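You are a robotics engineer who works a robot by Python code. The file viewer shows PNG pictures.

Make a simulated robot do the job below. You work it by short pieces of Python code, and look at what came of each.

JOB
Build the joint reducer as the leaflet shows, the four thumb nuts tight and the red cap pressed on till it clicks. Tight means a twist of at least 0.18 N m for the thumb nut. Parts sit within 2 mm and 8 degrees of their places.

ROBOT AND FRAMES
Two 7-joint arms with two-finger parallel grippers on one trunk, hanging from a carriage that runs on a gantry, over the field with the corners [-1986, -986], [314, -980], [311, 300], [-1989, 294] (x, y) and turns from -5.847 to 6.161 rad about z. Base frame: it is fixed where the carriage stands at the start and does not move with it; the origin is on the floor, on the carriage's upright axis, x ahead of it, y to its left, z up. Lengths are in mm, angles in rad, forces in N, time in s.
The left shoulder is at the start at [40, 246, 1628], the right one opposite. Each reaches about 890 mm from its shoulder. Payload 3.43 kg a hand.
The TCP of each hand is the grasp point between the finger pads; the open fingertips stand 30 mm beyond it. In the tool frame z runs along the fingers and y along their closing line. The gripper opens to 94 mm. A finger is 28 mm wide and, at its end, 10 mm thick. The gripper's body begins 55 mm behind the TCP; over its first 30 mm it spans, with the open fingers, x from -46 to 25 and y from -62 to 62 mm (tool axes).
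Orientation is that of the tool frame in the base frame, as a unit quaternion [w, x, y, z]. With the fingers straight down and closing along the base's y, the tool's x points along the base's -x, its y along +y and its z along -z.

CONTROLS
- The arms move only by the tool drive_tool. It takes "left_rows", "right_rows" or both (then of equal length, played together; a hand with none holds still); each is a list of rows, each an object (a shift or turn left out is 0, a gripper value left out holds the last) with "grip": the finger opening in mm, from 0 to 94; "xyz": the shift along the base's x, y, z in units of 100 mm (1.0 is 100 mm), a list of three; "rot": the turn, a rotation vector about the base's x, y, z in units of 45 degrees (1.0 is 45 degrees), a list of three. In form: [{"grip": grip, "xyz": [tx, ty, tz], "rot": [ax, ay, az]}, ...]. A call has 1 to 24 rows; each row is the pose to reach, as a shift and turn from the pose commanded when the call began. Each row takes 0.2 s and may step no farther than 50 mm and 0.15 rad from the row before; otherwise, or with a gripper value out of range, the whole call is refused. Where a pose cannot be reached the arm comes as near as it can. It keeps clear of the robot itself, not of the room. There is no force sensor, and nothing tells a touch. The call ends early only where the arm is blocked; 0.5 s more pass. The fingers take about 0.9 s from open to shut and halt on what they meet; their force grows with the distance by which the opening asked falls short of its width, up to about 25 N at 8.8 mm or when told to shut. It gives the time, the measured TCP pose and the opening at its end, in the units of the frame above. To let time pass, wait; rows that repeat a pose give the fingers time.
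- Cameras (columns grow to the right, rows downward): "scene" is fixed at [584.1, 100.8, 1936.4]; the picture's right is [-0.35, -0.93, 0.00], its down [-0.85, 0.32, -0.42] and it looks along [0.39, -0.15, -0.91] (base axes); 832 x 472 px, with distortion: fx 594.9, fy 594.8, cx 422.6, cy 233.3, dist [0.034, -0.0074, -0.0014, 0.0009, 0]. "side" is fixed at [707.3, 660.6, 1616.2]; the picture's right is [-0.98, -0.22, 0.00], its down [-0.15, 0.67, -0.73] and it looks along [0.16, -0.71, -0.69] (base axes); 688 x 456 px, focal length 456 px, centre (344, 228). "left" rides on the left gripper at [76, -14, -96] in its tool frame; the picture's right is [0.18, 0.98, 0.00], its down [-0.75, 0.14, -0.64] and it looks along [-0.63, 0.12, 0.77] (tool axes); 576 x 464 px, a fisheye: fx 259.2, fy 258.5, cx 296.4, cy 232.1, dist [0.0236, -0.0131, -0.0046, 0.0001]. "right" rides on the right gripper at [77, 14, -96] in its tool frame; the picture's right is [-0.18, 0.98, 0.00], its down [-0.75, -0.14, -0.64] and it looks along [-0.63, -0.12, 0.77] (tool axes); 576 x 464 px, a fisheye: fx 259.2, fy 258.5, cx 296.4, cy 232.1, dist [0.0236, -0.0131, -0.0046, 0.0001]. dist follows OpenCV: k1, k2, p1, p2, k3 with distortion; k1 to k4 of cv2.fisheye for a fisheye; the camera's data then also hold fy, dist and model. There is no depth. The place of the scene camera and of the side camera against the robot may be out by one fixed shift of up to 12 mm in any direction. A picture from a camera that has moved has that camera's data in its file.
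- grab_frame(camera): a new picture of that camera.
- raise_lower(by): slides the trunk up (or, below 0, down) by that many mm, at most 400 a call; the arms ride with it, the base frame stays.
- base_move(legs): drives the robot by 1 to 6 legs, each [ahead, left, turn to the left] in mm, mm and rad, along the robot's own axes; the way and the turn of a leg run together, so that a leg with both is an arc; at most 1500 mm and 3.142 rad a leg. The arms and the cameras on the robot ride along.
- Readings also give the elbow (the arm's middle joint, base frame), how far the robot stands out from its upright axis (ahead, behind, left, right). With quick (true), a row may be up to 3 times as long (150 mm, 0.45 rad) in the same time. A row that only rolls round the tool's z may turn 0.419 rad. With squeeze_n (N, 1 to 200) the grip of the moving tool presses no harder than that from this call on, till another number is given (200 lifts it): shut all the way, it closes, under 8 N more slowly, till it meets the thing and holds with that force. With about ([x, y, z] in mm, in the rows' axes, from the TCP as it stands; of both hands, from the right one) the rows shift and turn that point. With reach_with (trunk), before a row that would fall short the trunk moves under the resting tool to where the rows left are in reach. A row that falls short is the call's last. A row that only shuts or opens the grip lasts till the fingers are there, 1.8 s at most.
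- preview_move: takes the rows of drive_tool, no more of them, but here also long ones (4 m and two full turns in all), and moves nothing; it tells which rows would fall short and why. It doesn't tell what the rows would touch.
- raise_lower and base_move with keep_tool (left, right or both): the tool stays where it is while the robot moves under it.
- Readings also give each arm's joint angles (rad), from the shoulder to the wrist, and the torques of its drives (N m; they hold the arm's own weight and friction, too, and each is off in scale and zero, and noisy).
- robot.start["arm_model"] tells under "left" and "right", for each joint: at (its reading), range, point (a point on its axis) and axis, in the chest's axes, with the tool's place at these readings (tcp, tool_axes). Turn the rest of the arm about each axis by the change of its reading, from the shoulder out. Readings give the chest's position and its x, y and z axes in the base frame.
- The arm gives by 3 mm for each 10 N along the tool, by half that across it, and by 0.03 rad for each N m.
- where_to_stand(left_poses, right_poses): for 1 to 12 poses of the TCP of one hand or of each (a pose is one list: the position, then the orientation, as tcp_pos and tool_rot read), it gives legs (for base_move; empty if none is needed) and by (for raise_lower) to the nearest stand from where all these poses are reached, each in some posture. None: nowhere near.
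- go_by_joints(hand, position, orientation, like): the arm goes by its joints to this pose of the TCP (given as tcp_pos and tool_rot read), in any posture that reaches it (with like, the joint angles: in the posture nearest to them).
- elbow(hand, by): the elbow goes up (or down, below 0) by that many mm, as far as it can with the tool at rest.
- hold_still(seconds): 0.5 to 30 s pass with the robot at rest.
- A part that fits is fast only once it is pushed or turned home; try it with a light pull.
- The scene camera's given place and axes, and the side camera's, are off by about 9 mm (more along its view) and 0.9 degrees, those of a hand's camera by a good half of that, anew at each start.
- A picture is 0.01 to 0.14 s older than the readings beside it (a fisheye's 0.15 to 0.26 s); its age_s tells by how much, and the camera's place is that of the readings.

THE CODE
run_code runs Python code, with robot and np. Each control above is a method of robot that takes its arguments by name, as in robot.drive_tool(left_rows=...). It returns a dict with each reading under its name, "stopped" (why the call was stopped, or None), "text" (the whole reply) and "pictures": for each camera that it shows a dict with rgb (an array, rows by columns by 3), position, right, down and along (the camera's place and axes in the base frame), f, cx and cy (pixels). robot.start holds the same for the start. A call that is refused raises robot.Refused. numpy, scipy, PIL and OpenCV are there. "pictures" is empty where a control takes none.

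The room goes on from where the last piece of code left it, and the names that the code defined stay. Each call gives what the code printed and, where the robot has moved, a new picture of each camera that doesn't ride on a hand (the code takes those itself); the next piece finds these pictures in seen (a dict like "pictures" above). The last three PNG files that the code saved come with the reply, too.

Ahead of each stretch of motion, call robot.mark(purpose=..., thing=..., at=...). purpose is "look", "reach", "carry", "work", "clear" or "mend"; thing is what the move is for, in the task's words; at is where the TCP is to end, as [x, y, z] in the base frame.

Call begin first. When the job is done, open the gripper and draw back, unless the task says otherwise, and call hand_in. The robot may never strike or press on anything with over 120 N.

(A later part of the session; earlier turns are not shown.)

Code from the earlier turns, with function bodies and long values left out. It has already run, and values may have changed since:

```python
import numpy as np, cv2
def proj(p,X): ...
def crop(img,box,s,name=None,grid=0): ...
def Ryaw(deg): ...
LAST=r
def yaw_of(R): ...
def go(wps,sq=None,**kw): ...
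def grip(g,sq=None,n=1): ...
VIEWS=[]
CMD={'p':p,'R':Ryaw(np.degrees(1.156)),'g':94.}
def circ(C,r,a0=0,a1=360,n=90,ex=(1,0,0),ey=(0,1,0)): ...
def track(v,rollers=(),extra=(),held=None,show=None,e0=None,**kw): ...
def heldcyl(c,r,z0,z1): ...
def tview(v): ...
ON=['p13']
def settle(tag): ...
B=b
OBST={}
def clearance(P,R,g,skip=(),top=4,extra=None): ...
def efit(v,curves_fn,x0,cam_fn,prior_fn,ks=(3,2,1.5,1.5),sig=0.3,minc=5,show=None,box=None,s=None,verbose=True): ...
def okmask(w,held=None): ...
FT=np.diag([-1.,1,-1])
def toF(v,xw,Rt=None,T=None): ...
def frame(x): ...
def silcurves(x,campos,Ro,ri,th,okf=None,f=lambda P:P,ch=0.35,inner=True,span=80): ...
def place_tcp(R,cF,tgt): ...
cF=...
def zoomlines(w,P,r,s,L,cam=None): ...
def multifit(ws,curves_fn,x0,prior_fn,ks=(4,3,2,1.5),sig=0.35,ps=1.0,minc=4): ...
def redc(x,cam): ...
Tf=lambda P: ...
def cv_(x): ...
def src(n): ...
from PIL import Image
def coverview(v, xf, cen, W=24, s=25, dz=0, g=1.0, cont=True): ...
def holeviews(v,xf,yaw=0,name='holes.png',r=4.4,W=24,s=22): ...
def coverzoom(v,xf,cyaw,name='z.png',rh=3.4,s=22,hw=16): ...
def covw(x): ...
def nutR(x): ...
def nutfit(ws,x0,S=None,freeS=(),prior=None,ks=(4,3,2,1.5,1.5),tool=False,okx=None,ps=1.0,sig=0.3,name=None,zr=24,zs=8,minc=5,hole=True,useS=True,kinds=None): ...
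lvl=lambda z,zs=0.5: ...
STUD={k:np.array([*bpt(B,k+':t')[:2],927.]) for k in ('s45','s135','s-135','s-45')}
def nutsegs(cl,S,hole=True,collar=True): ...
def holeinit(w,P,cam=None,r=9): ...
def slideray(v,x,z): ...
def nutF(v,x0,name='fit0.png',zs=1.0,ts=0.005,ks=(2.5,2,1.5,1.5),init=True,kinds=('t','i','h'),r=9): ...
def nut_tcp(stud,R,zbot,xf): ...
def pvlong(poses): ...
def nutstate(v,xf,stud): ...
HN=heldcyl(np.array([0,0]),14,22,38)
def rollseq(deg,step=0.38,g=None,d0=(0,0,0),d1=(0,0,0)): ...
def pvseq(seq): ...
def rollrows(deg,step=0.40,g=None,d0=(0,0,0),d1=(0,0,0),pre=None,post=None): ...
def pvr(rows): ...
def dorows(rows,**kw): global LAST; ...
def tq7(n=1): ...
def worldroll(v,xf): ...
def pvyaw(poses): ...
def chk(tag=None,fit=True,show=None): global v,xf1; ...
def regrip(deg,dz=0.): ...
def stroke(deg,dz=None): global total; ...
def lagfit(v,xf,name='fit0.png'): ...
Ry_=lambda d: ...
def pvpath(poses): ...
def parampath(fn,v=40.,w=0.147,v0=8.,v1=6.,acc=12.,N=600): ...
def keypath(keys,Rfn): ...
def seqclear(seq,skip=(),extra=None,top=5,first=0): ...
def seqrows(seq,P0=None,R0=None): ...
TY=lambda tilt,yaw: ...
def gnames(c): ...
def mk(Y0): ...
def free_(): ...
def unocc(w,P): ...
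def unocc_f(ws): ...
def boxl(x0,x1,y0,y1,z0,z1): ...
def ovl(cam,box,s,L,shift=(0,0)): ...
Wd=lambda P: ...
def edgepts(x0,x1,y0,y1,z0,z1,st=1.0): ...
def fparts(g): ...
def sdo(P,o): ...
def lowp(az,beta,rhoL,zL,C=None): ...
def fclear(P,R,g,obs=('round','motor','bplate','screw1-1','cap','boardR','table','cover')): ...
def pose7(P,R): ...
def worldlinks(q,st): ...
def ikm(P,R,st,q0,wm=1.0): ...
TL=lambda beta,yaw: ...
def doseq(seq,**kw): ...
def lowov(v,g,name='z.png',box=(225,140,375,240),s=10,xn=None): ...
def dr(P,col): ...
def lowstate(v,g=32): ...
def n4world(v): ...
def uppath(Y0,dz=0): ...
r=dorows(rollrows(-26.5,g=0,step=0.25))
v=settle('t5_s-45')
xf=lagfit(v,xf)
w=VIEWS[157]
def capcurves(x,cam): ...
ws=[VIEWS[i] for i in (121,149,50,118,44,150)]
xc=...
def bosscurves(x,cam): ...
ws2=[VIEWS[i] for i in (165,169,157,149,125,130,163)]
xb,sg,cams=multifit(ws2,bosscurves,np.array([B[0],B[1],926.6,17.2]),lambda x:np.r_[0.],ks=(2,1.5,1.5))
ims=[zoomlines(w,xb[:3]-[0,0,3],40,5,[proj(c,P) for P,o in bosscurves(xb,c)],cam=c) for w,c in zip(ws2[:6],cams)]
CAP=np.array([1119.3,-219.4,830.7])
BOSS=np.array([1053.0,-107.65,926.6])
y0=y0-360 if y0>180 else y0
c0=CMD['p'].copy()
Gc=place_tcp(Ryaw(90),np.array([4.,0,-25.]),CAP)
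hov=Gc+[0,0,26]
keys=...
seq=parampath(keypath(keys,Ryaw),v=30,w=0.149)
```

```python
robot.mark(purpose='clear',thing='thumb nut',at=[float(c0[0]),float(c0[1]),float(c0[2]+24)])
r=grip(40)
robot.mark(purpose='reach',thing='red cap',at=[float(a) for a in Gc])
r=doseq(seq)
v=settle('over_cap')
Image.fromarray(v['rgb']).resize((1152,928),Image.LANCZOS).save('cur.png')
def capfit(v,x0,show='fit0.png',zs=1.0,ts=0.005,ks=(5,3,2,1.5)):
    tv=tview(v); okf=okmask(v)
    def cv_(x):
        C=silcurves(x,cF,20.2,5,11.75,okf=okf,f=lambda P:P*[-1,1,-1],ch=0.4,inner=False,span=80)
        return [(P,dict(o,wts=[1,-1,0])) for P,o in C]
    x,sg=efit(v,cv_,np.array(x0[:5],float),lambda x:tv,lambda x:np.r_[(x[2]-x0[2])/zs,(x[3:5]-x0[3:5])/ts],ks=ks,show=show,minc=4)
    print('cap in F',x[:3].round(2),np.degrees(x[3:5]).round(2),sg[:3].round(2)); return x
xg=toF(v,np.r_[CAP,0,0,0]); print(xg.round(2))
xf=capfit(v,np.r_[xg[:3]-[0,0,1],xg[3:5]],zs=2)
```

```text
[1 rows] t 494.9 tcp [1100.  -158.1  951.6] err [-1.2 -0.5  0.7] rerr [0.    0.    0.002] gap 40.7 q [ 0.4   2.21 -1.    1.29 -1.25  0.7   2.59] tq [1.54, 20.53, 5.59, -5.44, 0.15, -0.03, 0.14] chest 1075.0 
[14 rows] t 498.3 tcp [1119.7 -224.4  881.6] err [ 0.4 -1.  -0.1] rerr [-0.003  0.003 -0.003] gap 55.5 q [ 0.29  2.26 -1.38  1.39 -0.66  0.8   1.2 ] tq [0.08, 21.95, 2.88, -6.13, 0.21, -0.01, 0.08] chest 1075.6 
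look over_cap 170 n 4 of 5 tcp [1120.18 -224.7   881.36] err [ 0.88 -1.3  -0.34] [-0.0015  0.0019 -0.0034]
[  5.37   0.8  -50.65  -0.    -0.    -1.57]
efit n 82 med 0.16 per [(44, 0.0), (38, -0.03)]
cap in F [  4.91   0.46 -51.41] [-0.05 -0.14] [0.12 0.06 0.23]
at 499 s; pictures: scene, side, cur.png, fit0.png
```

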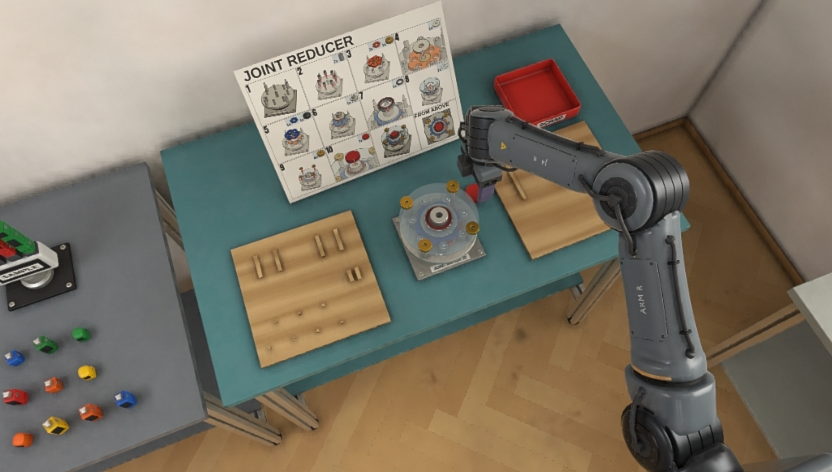

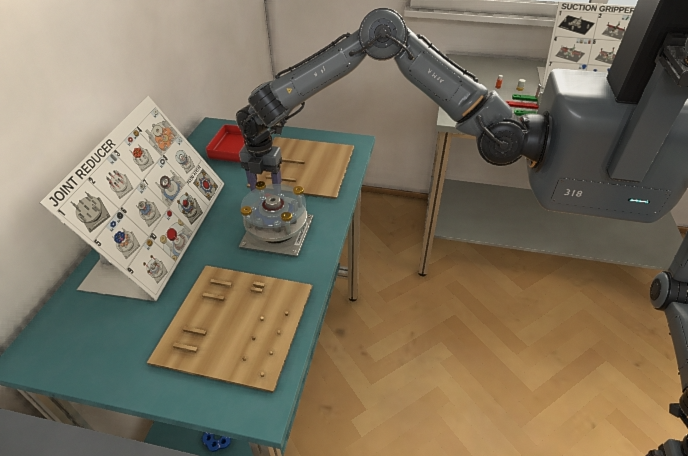

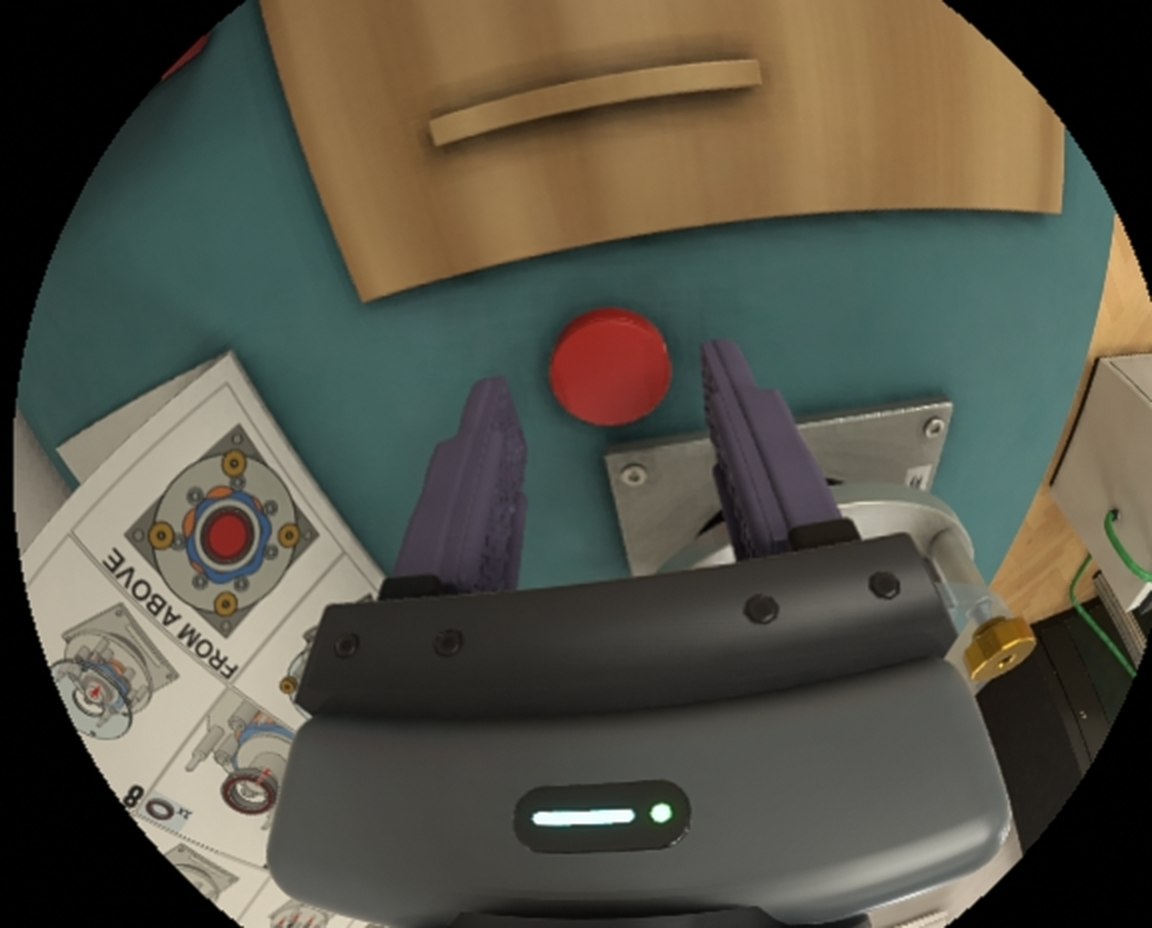

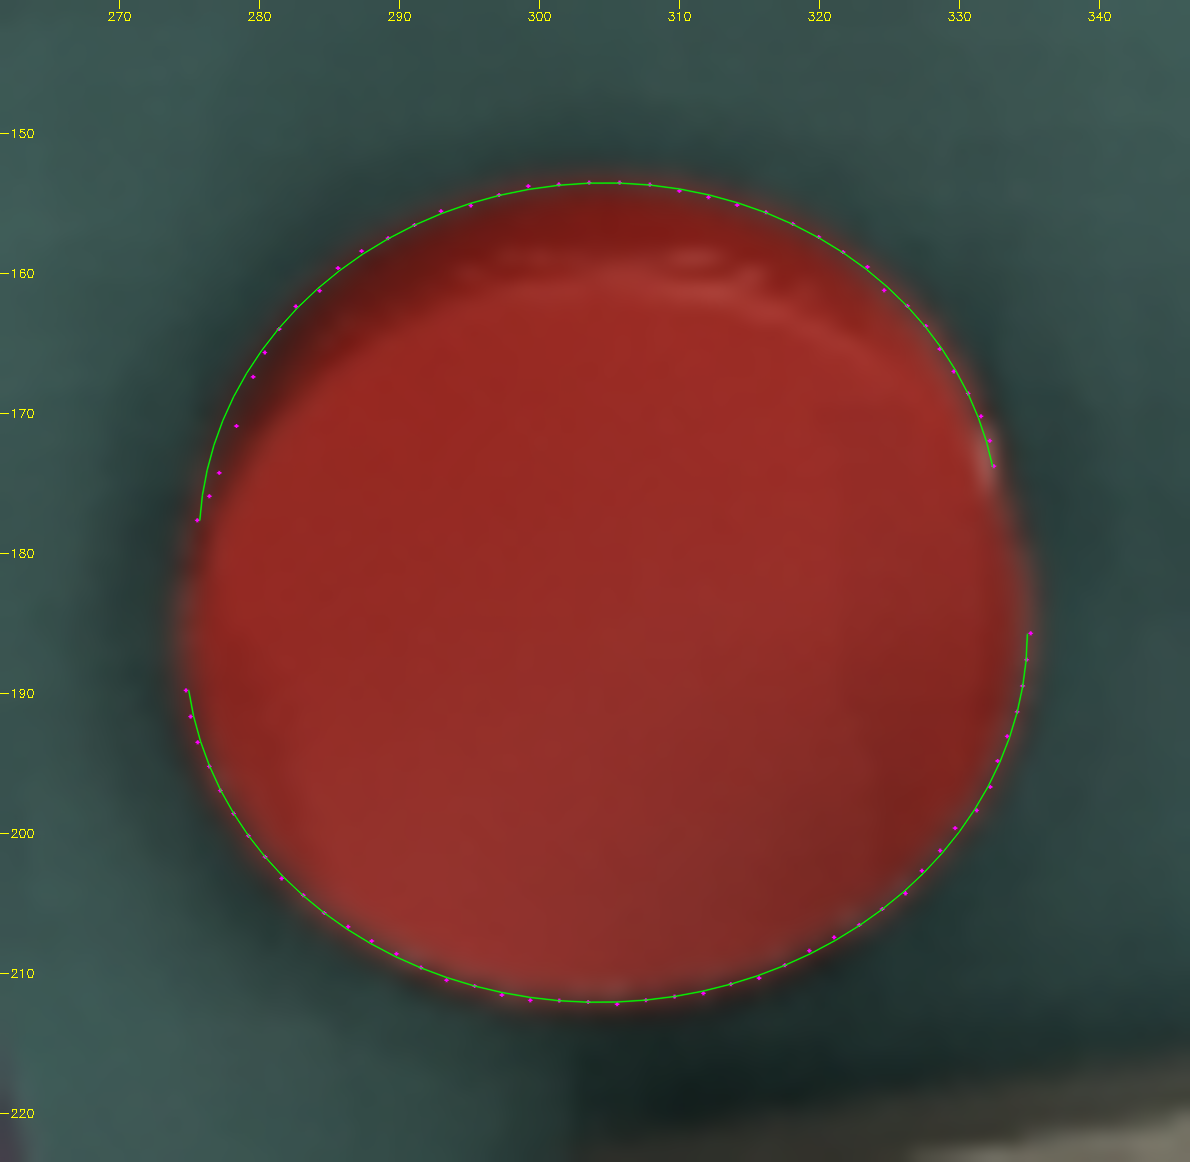

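```python
dF=xf[:3]-[4.5,0,-25.2]; dw=CMD['R']@FT@dF; print(dw)
r=go([dict(p=CMD['p']+dw,R=CMD['R'],g=50,v=10)])
r=grip(0,200)
v=settle('held_cap')
xf=capfit(v,np.array([4.5,0,-25.2,0,0]),zs=1.5,ts=0.01)
```

```text
[ -0.46176848   0.41092815 -26.21114061]
[3 rows] t 500.0 tcp [1116.9 -222.6  854.4] err [-1.9  0.4 -1.1] rerr [-0.003  0.003  0.   ] gap 49.5 q [ 0.32  2.21 -1.4   1.4  -0.64  0.75  1.22] tq [-0.37, 21.99, 3.17, -6.28, 0.19, 0.05, 0.08] chest 1075.6 
[1 rows] t 501.3 tcp [1116.8 -222.6  854.4] err [-2.   0.4 -1.1] rerr [-0.003  0.003  0.   ] gap 39.9 q [ 0.32  2.21 -1.4   1.4  -0.64  0.75  1.22] tq [-0.22, 21.91, 3.25, -6.59, 0.23, 0.0, 0.07] chest 1075.6 
look held_cap 171 n 4 of 5 tcp [1117.32 -223.14  854.59] err [-1.52 -0.15 -0.9 ] [-0.0013  0.0007 -0.0011]
efit n 56 med 0.12 per [(27, 0.0), (29, 0.02)]
cap in F [  3.95   0.03 -23.61] [-0.34 -0.23] [0.14 0.09 0.29]
at 502 s; pictures: scene, side, fit0.png
```

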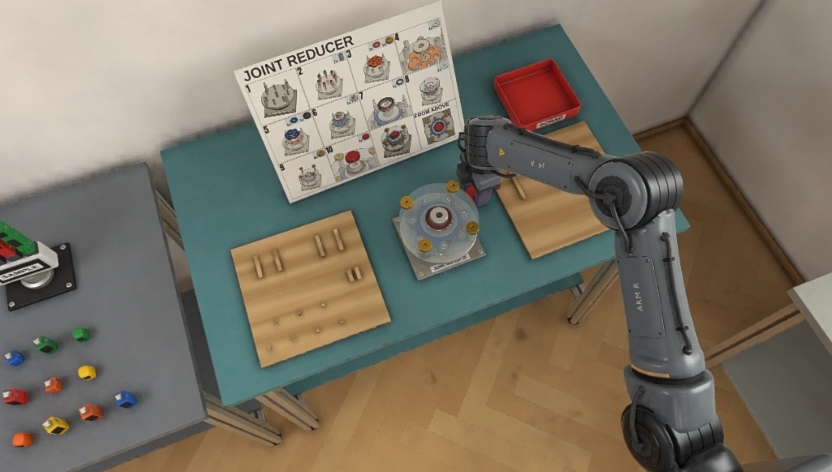

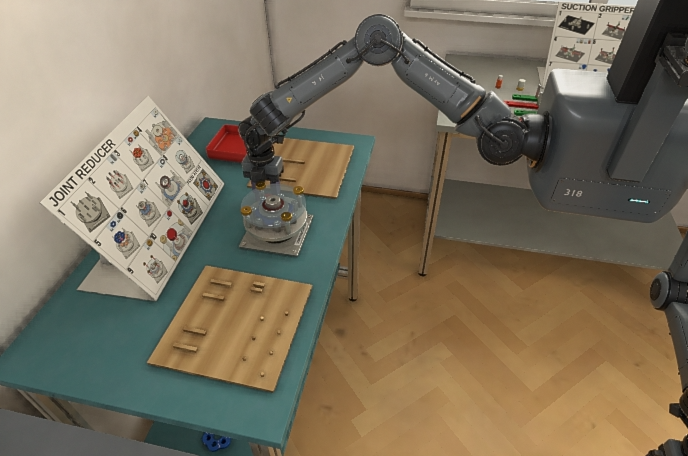

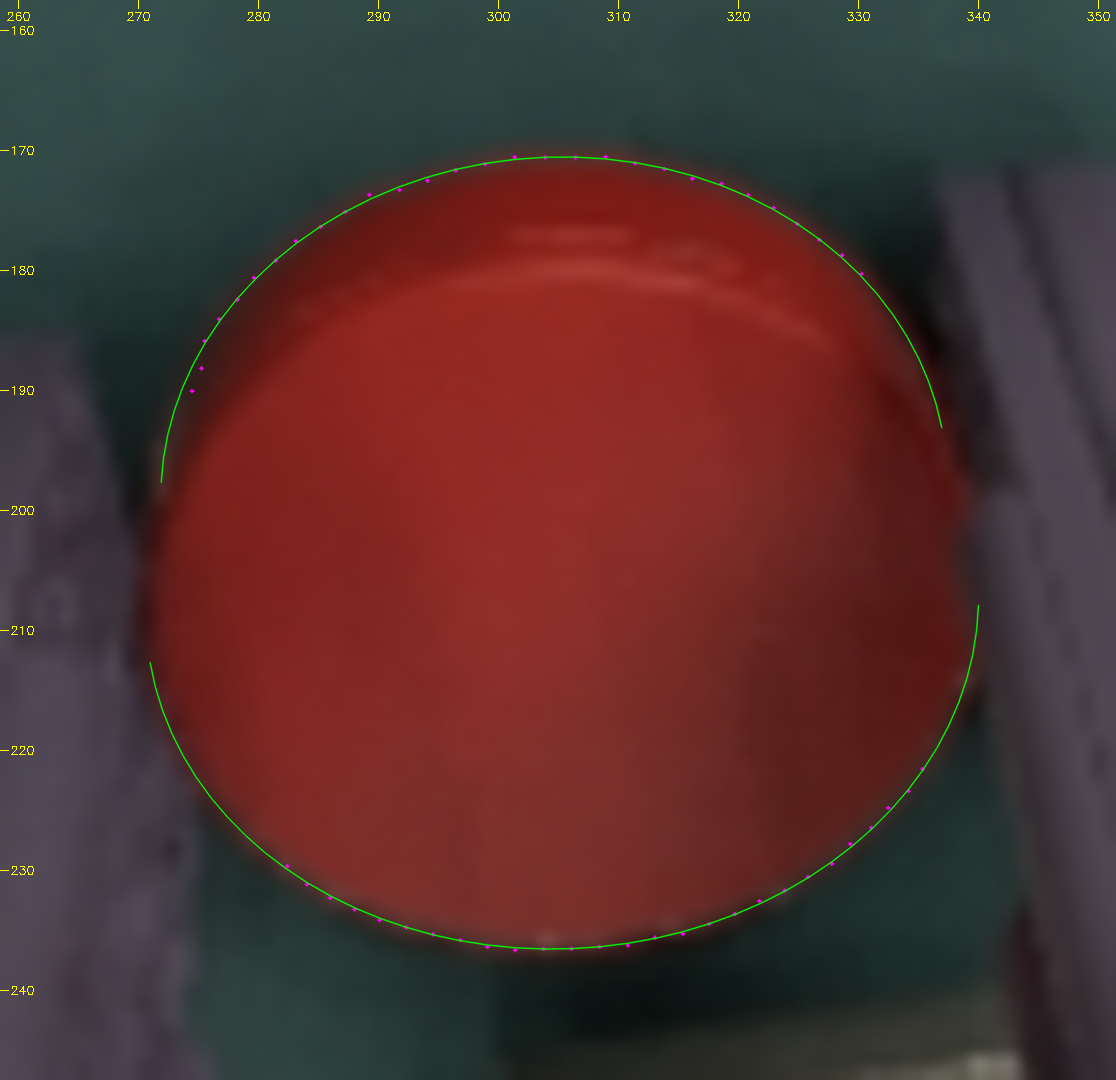

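```python
xf=np.array([4.2,0,-24.0,0,0]); c0=CMD['p'].copy(); Rq=Ryaw(90)
tgc=place_tcp(Rq,xf[:3],[BOSS[0],BOSS[1],BOSS[2]+4.2+12])-[-0.6,0.9,0.6]; print(tgc)
keys=[[0,*c0,0],[3,*(c0+[0,-2,70]),0],[5,1110,-212,977,0],[8,1072,-142,984,0],[9.5,tgc[0]+2,tgc[1]-4,978,0],[11,*tgc,0]]
seq=parampath(keypath(keys,lambda:Rq),v=32,v1=5)
HC=heldcyl(np.array([-4.2,0.]),21,24,36)
print(len(seq),seqclear(seq,skip=('cap',),extra=HC,top=6))
if pvr(seqrows(seq)):
    robot.mark(purpose='carry',thing='red cap',at=[float(a) for a in tgc])
    r=doseq(seq)
    v=settle('hov_cap'); track(v,rollers=ON,held=HC,show='trk.png')
    xf1=capfit(v,xf,zs=1.0,ts=0.01,ks=(2,1.5,1.5))
    def capstate(v,xf):
        RFw=v['TR']@FT; ax=RFw@frame(xf)[:,2]; top=v['T']+RFw@xf[:3]; bot=top-12*ax
        print('cap bottom-boss',(bot-BOSS).round(2),'top z',top[2].round(2),'tilt',np.degrees(ax[:2]).round(2),'tool-cmd',(v['T']-CMD['p']).round(2)); return bot,ax
    bot,ax=capstate(v,xf); capstate(v,xf1)
```

```text
[1053.6  -112.75  966.2 ]
11 [(4.3, 10, 'held', 'boss'), (7.4, 0, 'body', 'nut-45'), (9.6, 10, 'finger', 'boss'), (12.9, 0, 'held', 'table'), (15.5, 10, 'held', 'bear'), (16.2, 0, 'body', 'cover')]
11 every row is in reach
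[11 rows] t 504.4 tcp [1051.3 -113.7  964.4] err [-2.3 -0.9 -1.8] rerr [-0.003  0.003  0.   ] gap 39.9 q [ 0.16  2.43 -1.01  1.58 -0.8   0.84  1.4 ] tq [3.44, 20.08, 3.52, -6.4, 0.31, -0.01, 0.1] chest 1075.7 
look hov_cap 172 n 4 of 5 tcp [1052.3  -113.41  965.07] err [-1.3  -0.66 -1.13] [-0.0028  0.0013 -0.003 ]
track hov_cap e [-0.12  0.41  0.57] [0.0002 0.0002 0.0013] n 104 med 0.16 tool [1052.18 -113.    965.64]
efit n 57 med 0.18 per [(28, -0.02), (29, 0.02)]
cap in F [  4.35  -0.15 -24.5 ] [-0.09 -0.62] [0.14 0.09 0.29]
cap bottom-boss [-0.87 -1.25  3.03] top z 941.63 tilt [0.08 0.15] tool-cmd [-1.42 -0.25 -0.56]
cap bottom-boss [-0.69 -0.97  2.53] top z 941.13 tilt [-0.01 -0.47] tool-cmd [-1.42 -0.25 -0.56]
at 505 s; pictures: scene, side, trk.png, fit0.png
```

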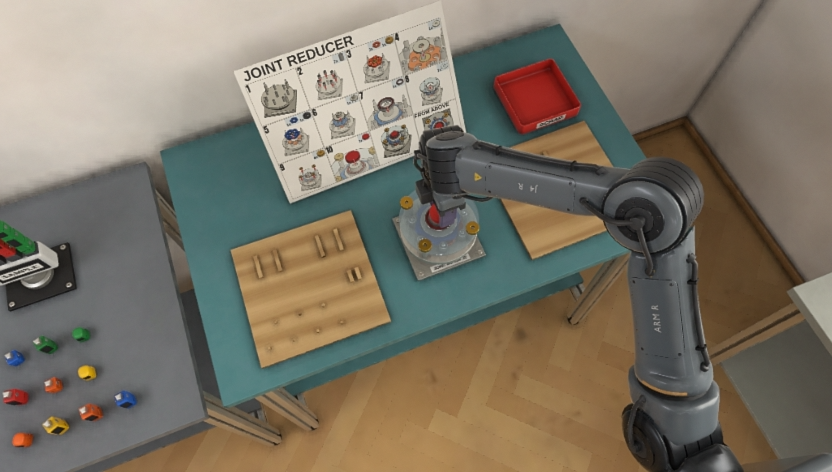

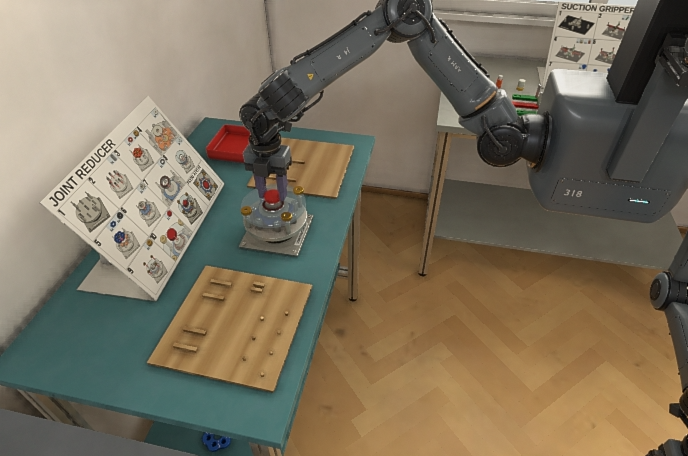

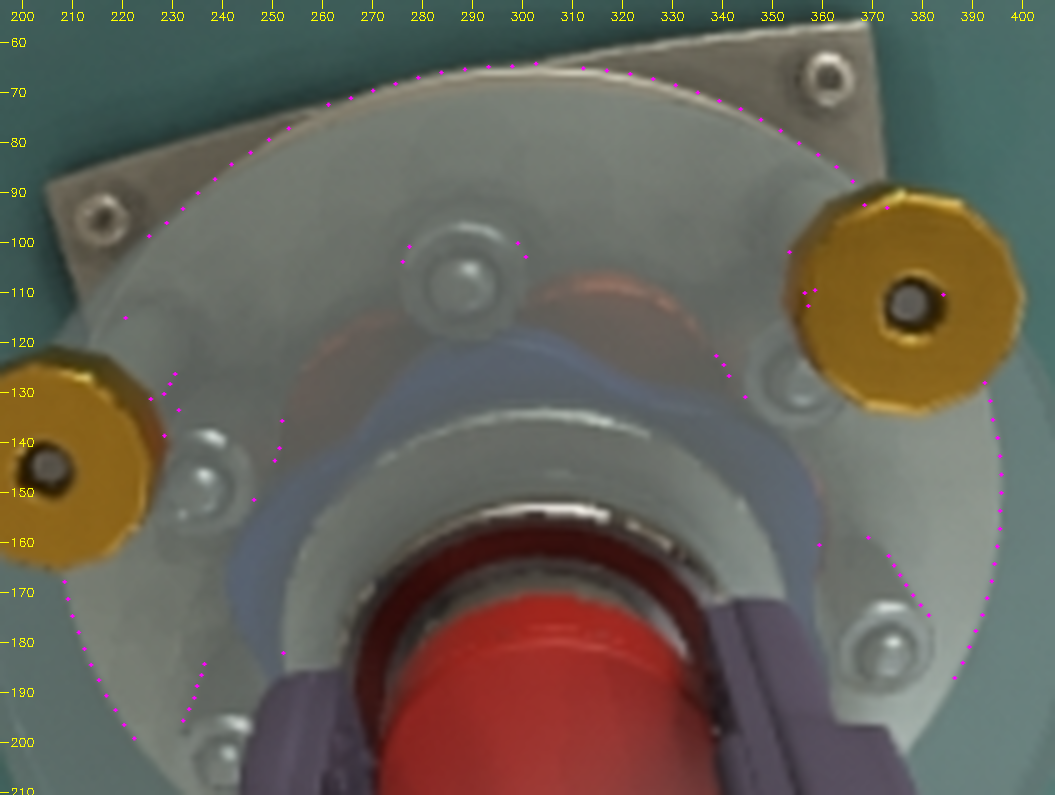

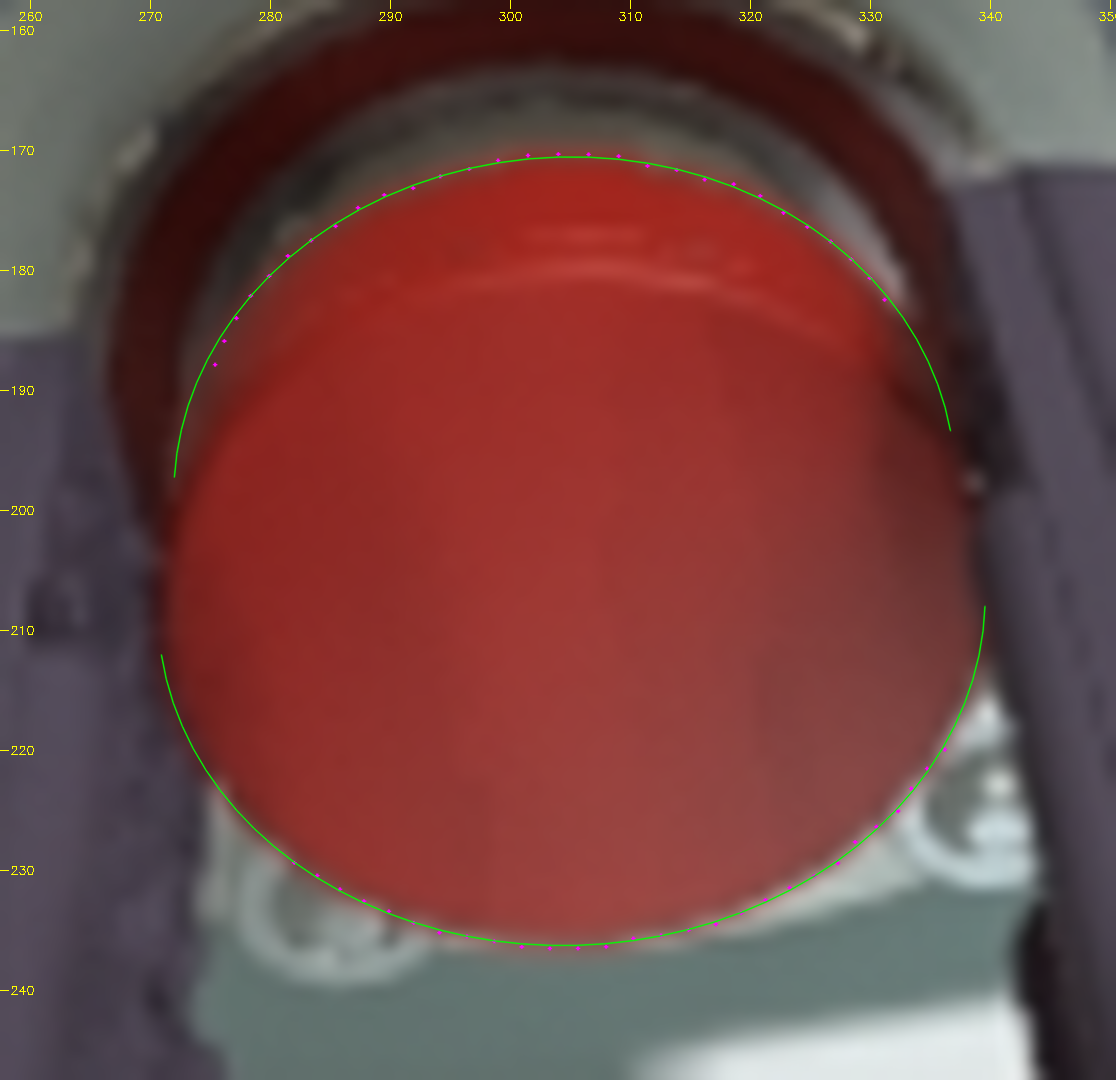

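```python
xf=np.array([4.25,-0.05,-24.2,0,0]); bot,ax=capstate(v,xf); d=BOSS-bot
r=go([dict(p=CMD['p']+[d[0]*0.9,d[1]*0.9,-1.8],R=CMD['R'],v=3)])
v=settle('low_cap'); track(v,rollers=ON,held=HC); bot,ax=capstate(v,xf)
```

```text
cap bottom-boss [-0.82 -1.2   2.83] top z 941.43 tilt [0.08 0.15] tool-cmd [-1.42 -0.25 -0.56]
[1 rows] t 505.5 tcp [1052.7 -112.8  963.4] err [-1.6 -1.1 -1. ] rerr [-0.003  0.003  0.   ] gap 39.9 q [ 0.16  2.43 -1.01  1.57 -0.8   0.84  1.39] tq [2.94, 19.48, 3.89, -6.78, 0.2, -0.02, 0.12] chest 1075.7 
look low_cap 173 n 4 of 5 tcp [1052.51 -111.33  964.11] err [-1.82  0.34 -0.29] [-0.0012 -0.0001 -0.0014]
track low_cap e [ 0.69 -0.75 -0.  ] [-0.0004 -0.0006  0.0011] n 107 med 0.18 tool [1053.21 -112.09  964.11]
cap bottom-boss [ 0.28 -0.24  1.3 ] top z 939.9 tilt [-0.04  0.09] tool-cmd [-1.13 -0.42 -0.29]
at 506 s; pictures: scene, side
```

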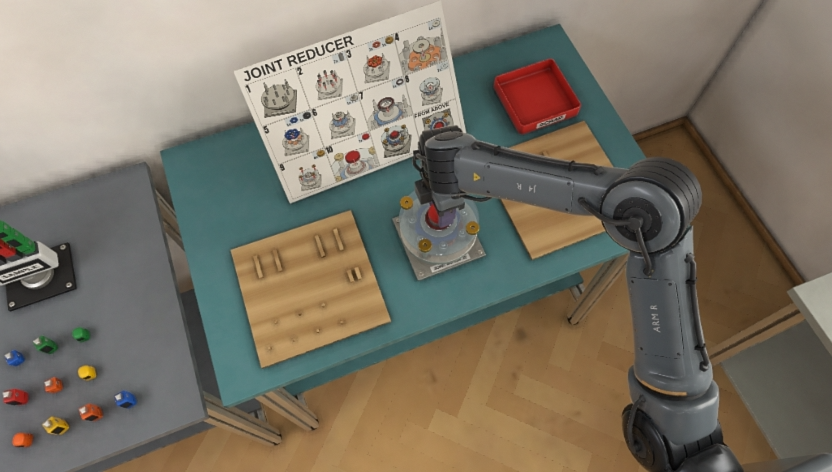

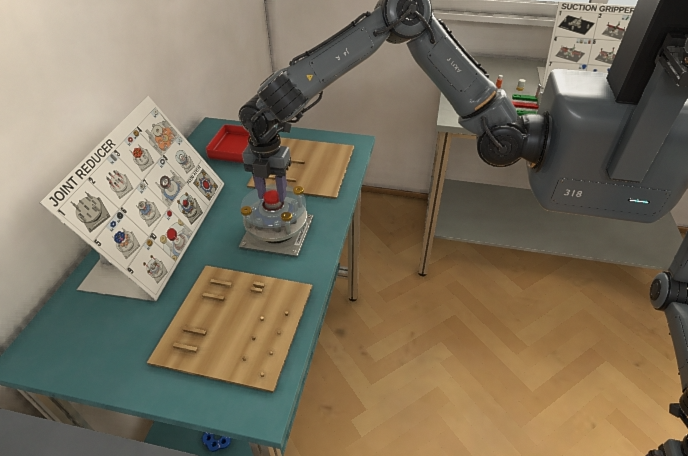

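```python
import inspect
from PIL import Image
for c in ('right','scene','side'):
    r=robot.grab_frame(camera=c)
    Image.fromarray(r['pictures'][c]['rgb']).save(c+'_now.png')
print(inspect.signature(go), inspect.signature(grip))
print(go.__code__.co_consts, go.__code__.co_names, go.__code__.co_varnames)
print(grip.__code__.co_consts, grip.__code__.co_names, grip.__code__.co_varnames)
```

```text
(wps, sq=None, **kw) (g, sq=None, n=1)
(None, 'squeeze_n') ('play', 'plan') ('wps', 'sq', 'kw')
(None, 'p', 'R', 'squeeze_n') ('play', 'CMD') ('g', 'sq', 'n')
at 506 s; pictures: right_now.png, scene_now.png, side_now.png
```

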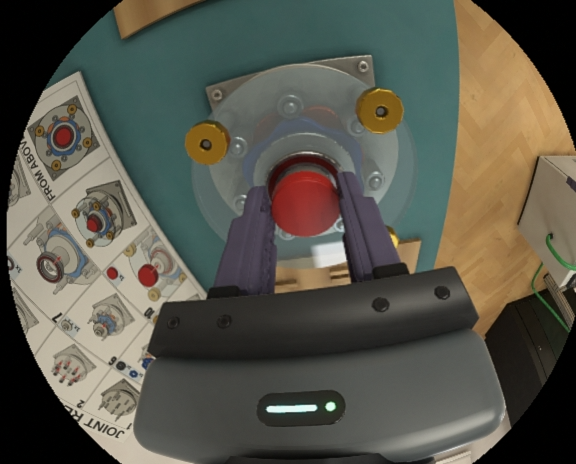

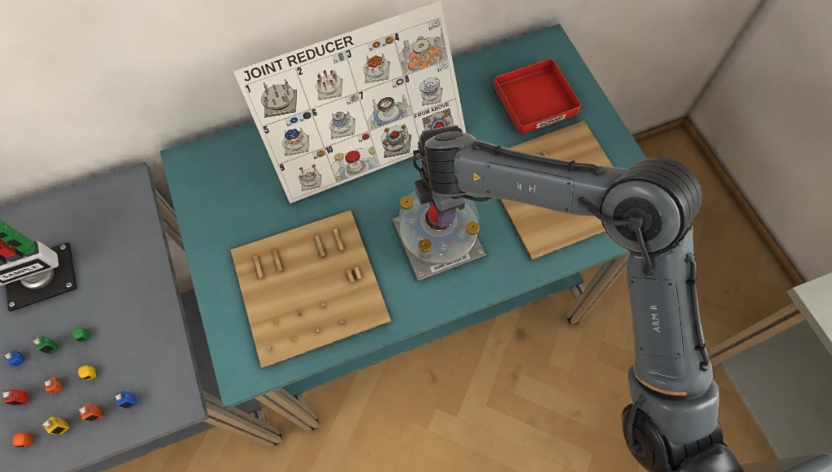

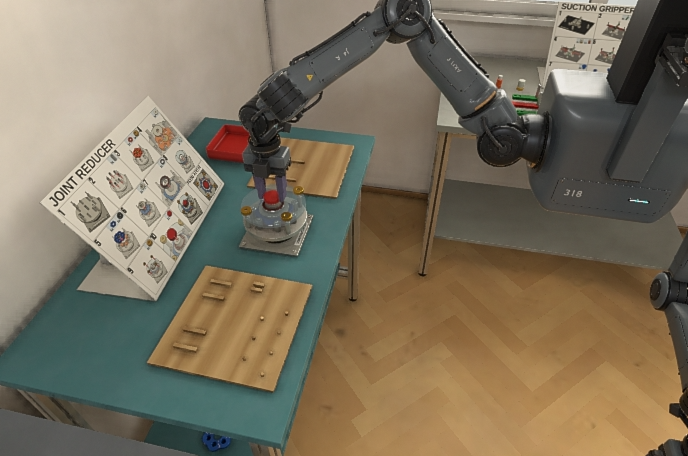

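```python
robot.mark(purpose='work',thing='red cap',at=[1053.0,-112.0,953.0])
def zrows(dzs,g=None,dxy=(0,0)):
    g=CMD['g'] if g is None else g
    n=len(dzs)
    return [dict(grip=float(g),xyz=[dxy[0]/100*min(1,(i+1)/1),dxy[1]/100*min(1,(i+1)/1),dz/100],rot=[0,0,0]) for i,dz in enumerate(dzs)]
r=dorows(zrows([-1.5,-3.5,-6,-8.5,-10.5,-12]))
v=settle('cap1'); track(v,rollers=ON,held=HC); xf1=capfit(v,xf,zs=1,ts=0.01,ks=(2,1.5,1.5)); capstate(v,xf1)
print(LAST['right_tcp_pos'],LAST['right_joint torques'],LAST['right_finger_gap'])
```

```text
[6 rows] t 507.5 tcp [1054.  -111.6  959.3] err [-0.3  0.1  6.9] rerr [0.    0.011 0.   ] gap 40.1 q [ 0.16  2.41 -1.01  1.57 -0.8   0.84  1.39] tq [1.28, 13.15, 2.29, -4.57, 0.68, -1.04, 0.14] chest 1076.0 
look cap1 174 n 4 of 5 tcp [1053.62 -110.52  953.66] err [-0.71  1.15  1.26] [-0.0001  0.0025 -0.0008]
track cap1 e [ 0.15 -1.05  0.78] [-0.0003 -0.0002  0.001 ] n 112 med 0.15 tool [1053.77 -111.57  954.44]
efit n 56 med 0.17 per [(27, -0.03), (29, 0.03)]
cap in F [  4.15   0.07 -22.99] [ 0.75 -0.91] [0.15 0.1  0.29]
cap bottom-boss [ 0.46  0.4  -7.15] top z 931.45 tilt [ 0.88 -0.88] tool-cmd [-0.57  0.1   2.04]
[1052.6, -110.9, 953.2] [2.5, 17.32, 3.53, -6.5, 0.35, -0.39, 0.08] 40.0
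at 508 s; pictures: scene, side, fit0.png
```

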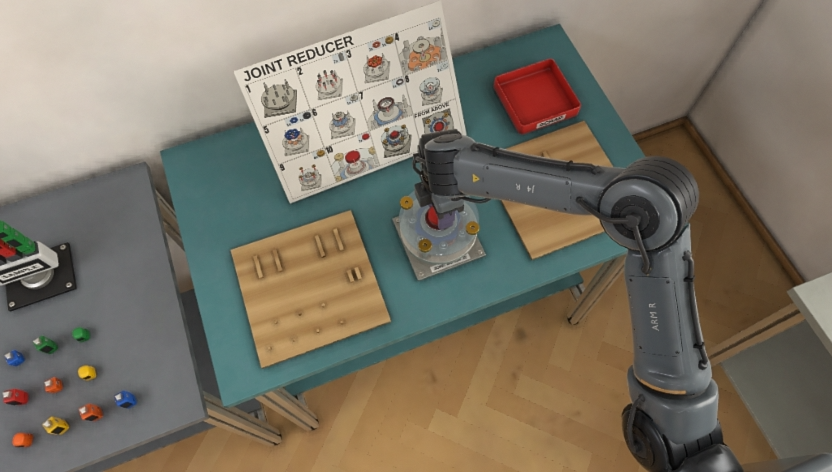

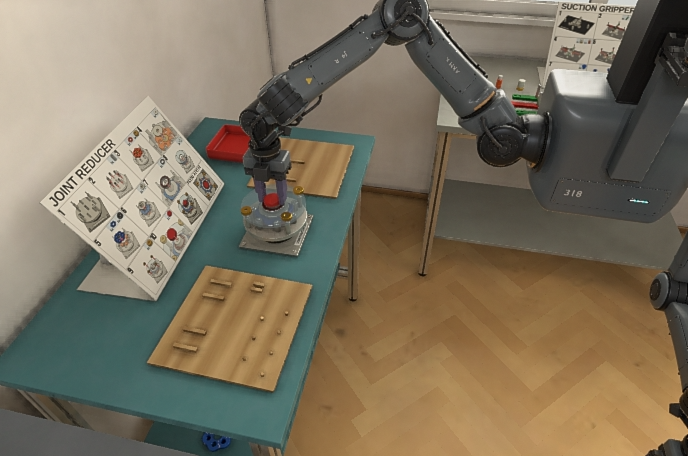

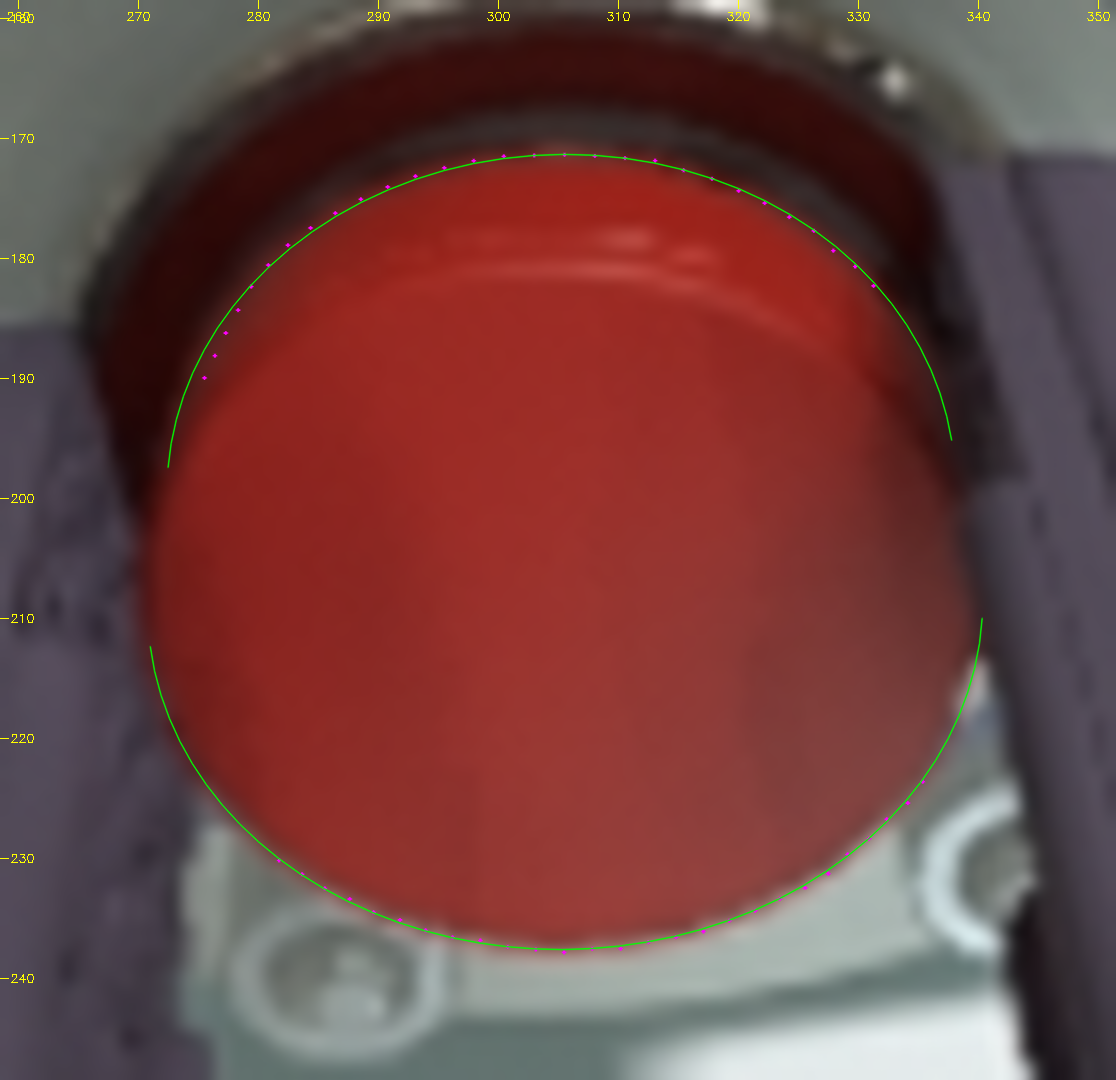

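```python
r=dorows(zrows([-1.5,-3,-4.5,-6,-7]))
v=settle('cap2'); track(v,rollers=ON,held=HC); xf2=capfit(v,xf1,zs=1,ts=0.01,ks=(2,1.5,1.5)); capstate(v,xf2)
print(LAST['right_tcp_pos'],LAST['right_joint torques'],LAST['right_finger_gap'])
```

```text
[5 rows] t 509.1 tcp [1051.9 -111.   951.7] err [-2.4  0.7  6.3] rerr [-0.004  0.001  0.   ] gap 40.0 q [ 0.17  2.4  -1.02  1.58 -0.8   0.82  1.4 ] tq [1.68, 12.88, 1.67, -4.91, 0.84, -1.08, 0.12] chest 1076.0 
look cap2 175 n 4 of 5 tcp [1052.65 -110.43  951.11] err [-1.68  1.25  5.71] [-0.0024  0.0001  0.0005]
track cap2 e [ 0.54 -1.13  0.96] [0.0009 0.0004 0.0003] n 117 med 0.16 tool [1053.19 -111.56  952.07]
efit n 57 med 0.06 per [(28, -0.02), (29, -0.02)]
cap in F [  4.41  -0.05 -22.37] [ 0.64 -1.05] [0.14 0.09 0.28]
cap bottom-boss [ 0.09  0.67 -8.9 ] top z 929.7 tilt [ 0.66 -0.96] tool-cmd [-1.14  0.11  6.67]
[1051.8, -111.0, 951.6] [1.37, 13.47, 2.14, -4.96, 0.74, -1.11, 0.17] 40.0
at 510 s; pictures: scene, side, fit0.png
```

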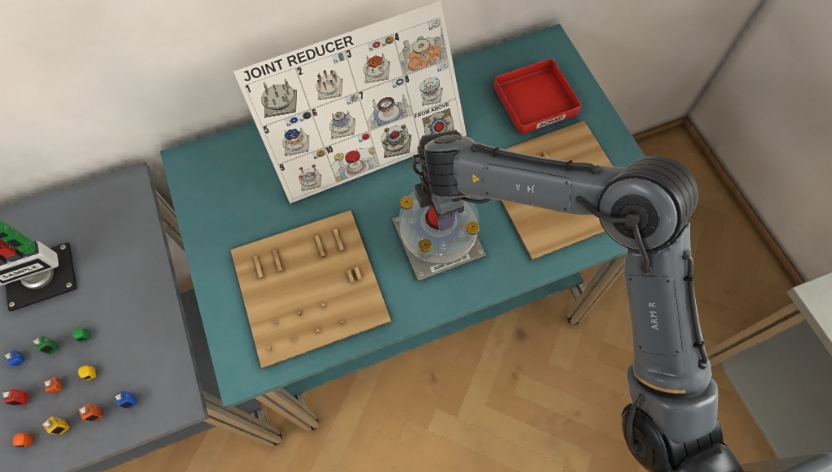

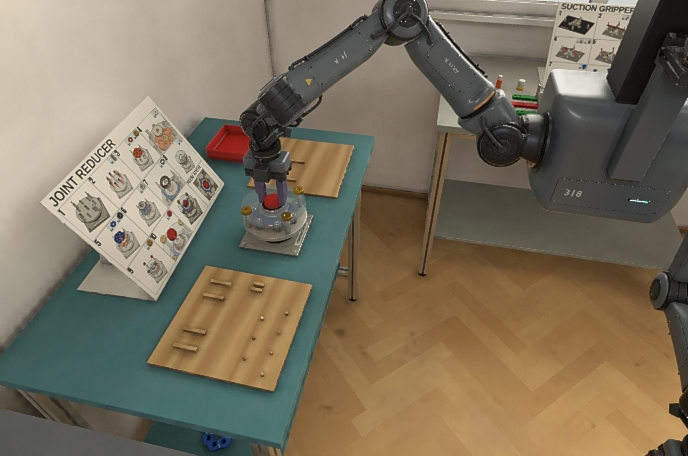

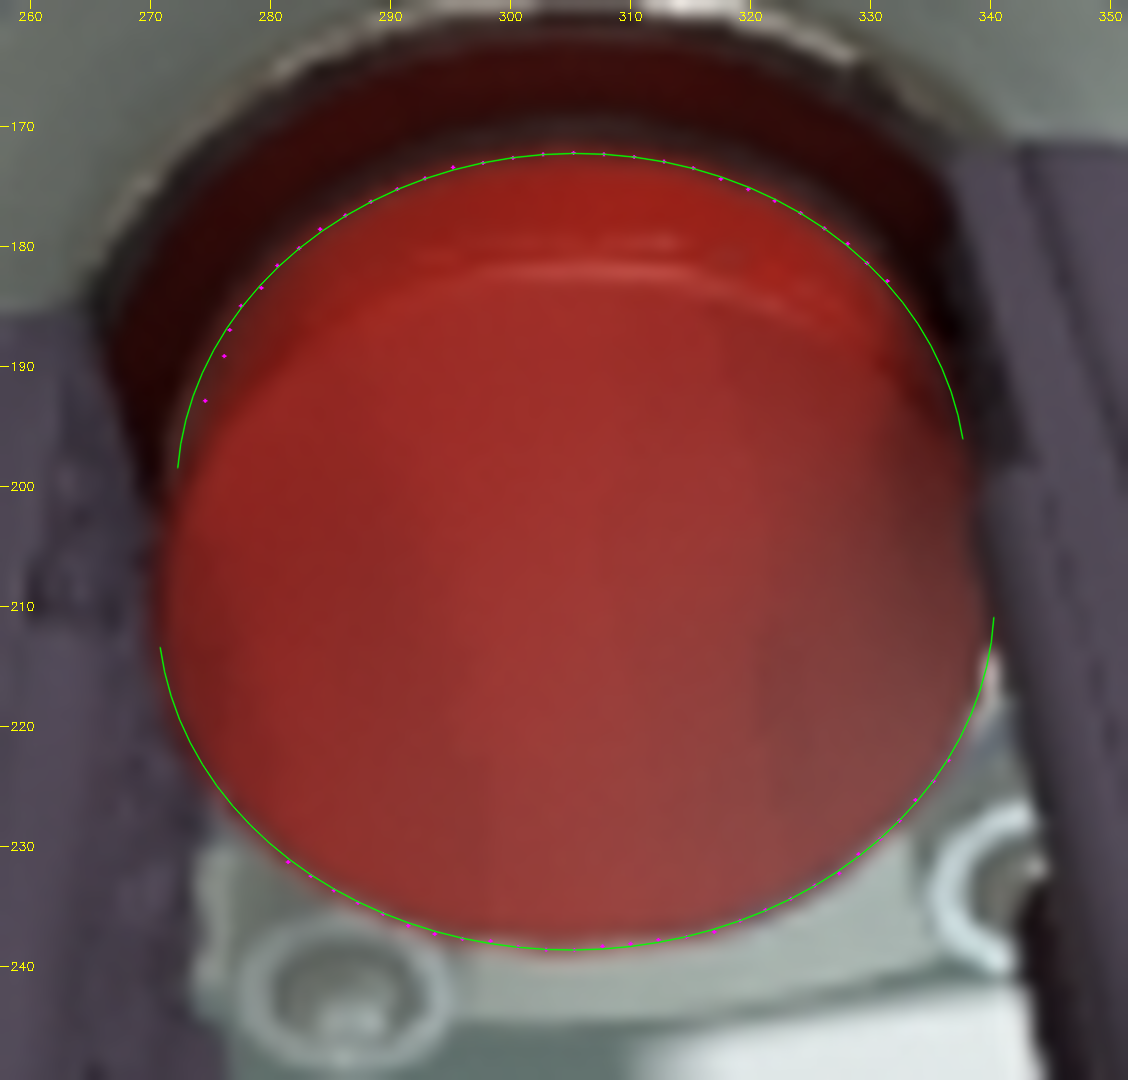

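```python
r=dorows(zrows([-1.5,-3,-4]))
v=settle('cap3'); track(v,rollers=ON,held=HC); xf3=capfit(v,xf2,zs=1,ts=0.01,ks=(2,1.5,1.5)); capstate(v,xf3)
print(LAST['right_tcp_pos'],LAST['right_joint torques'],LAST['right_finger_gap'],CMD['p'])
```

```text
[3 rows] t 510.5 tcp [1052.4 -112.1  948.8] err [-1.9 -0.4  7.4] rerr [-0.003  0.008  0.   ] gap 40.2 q [ 0.16  2.4  -1.02  1.57 -0.8   0.82  1.4 ] tq [0.67, 10.08, 1.89, -4.67, 1.19, -2.1, 0.19] chest 1076.0 
look cap3 176 n 4 of 5 tcp [1052.52 -109.36  948.13] err [-1.81  2.31  6.73] [-0.0006  0.0093 -0.0003]
track cap3 e [ 0.86 -1.76  1.87] [-0.0001 -0.0011  0.0013] n 116 med 0.18 tool [1053.38 -111.12  950.  ]
efit n 55 med 0.05 per [(28, -0.01), (27, 0.0)]
cap in F [  4.34  -0.08 -20.91] [ 0.02 -1.26] [0.14 0.09 0.28]
cap bottom-boss [ 0.19  1.11 -9.51] top z 929.09 tilt [ 0.48 -1.22] tool-cmd [-0.95  0.55  8.6 ]
[1052.3, -112.1, 948.3] [1.29, 10.97, 1.04, -4.34, 1.05, -1.93, 0.12] 40.0 [1054.33564332 -111.67216432  941.4       ]
at 511 s; pictures: scene, side, fit0.png
```

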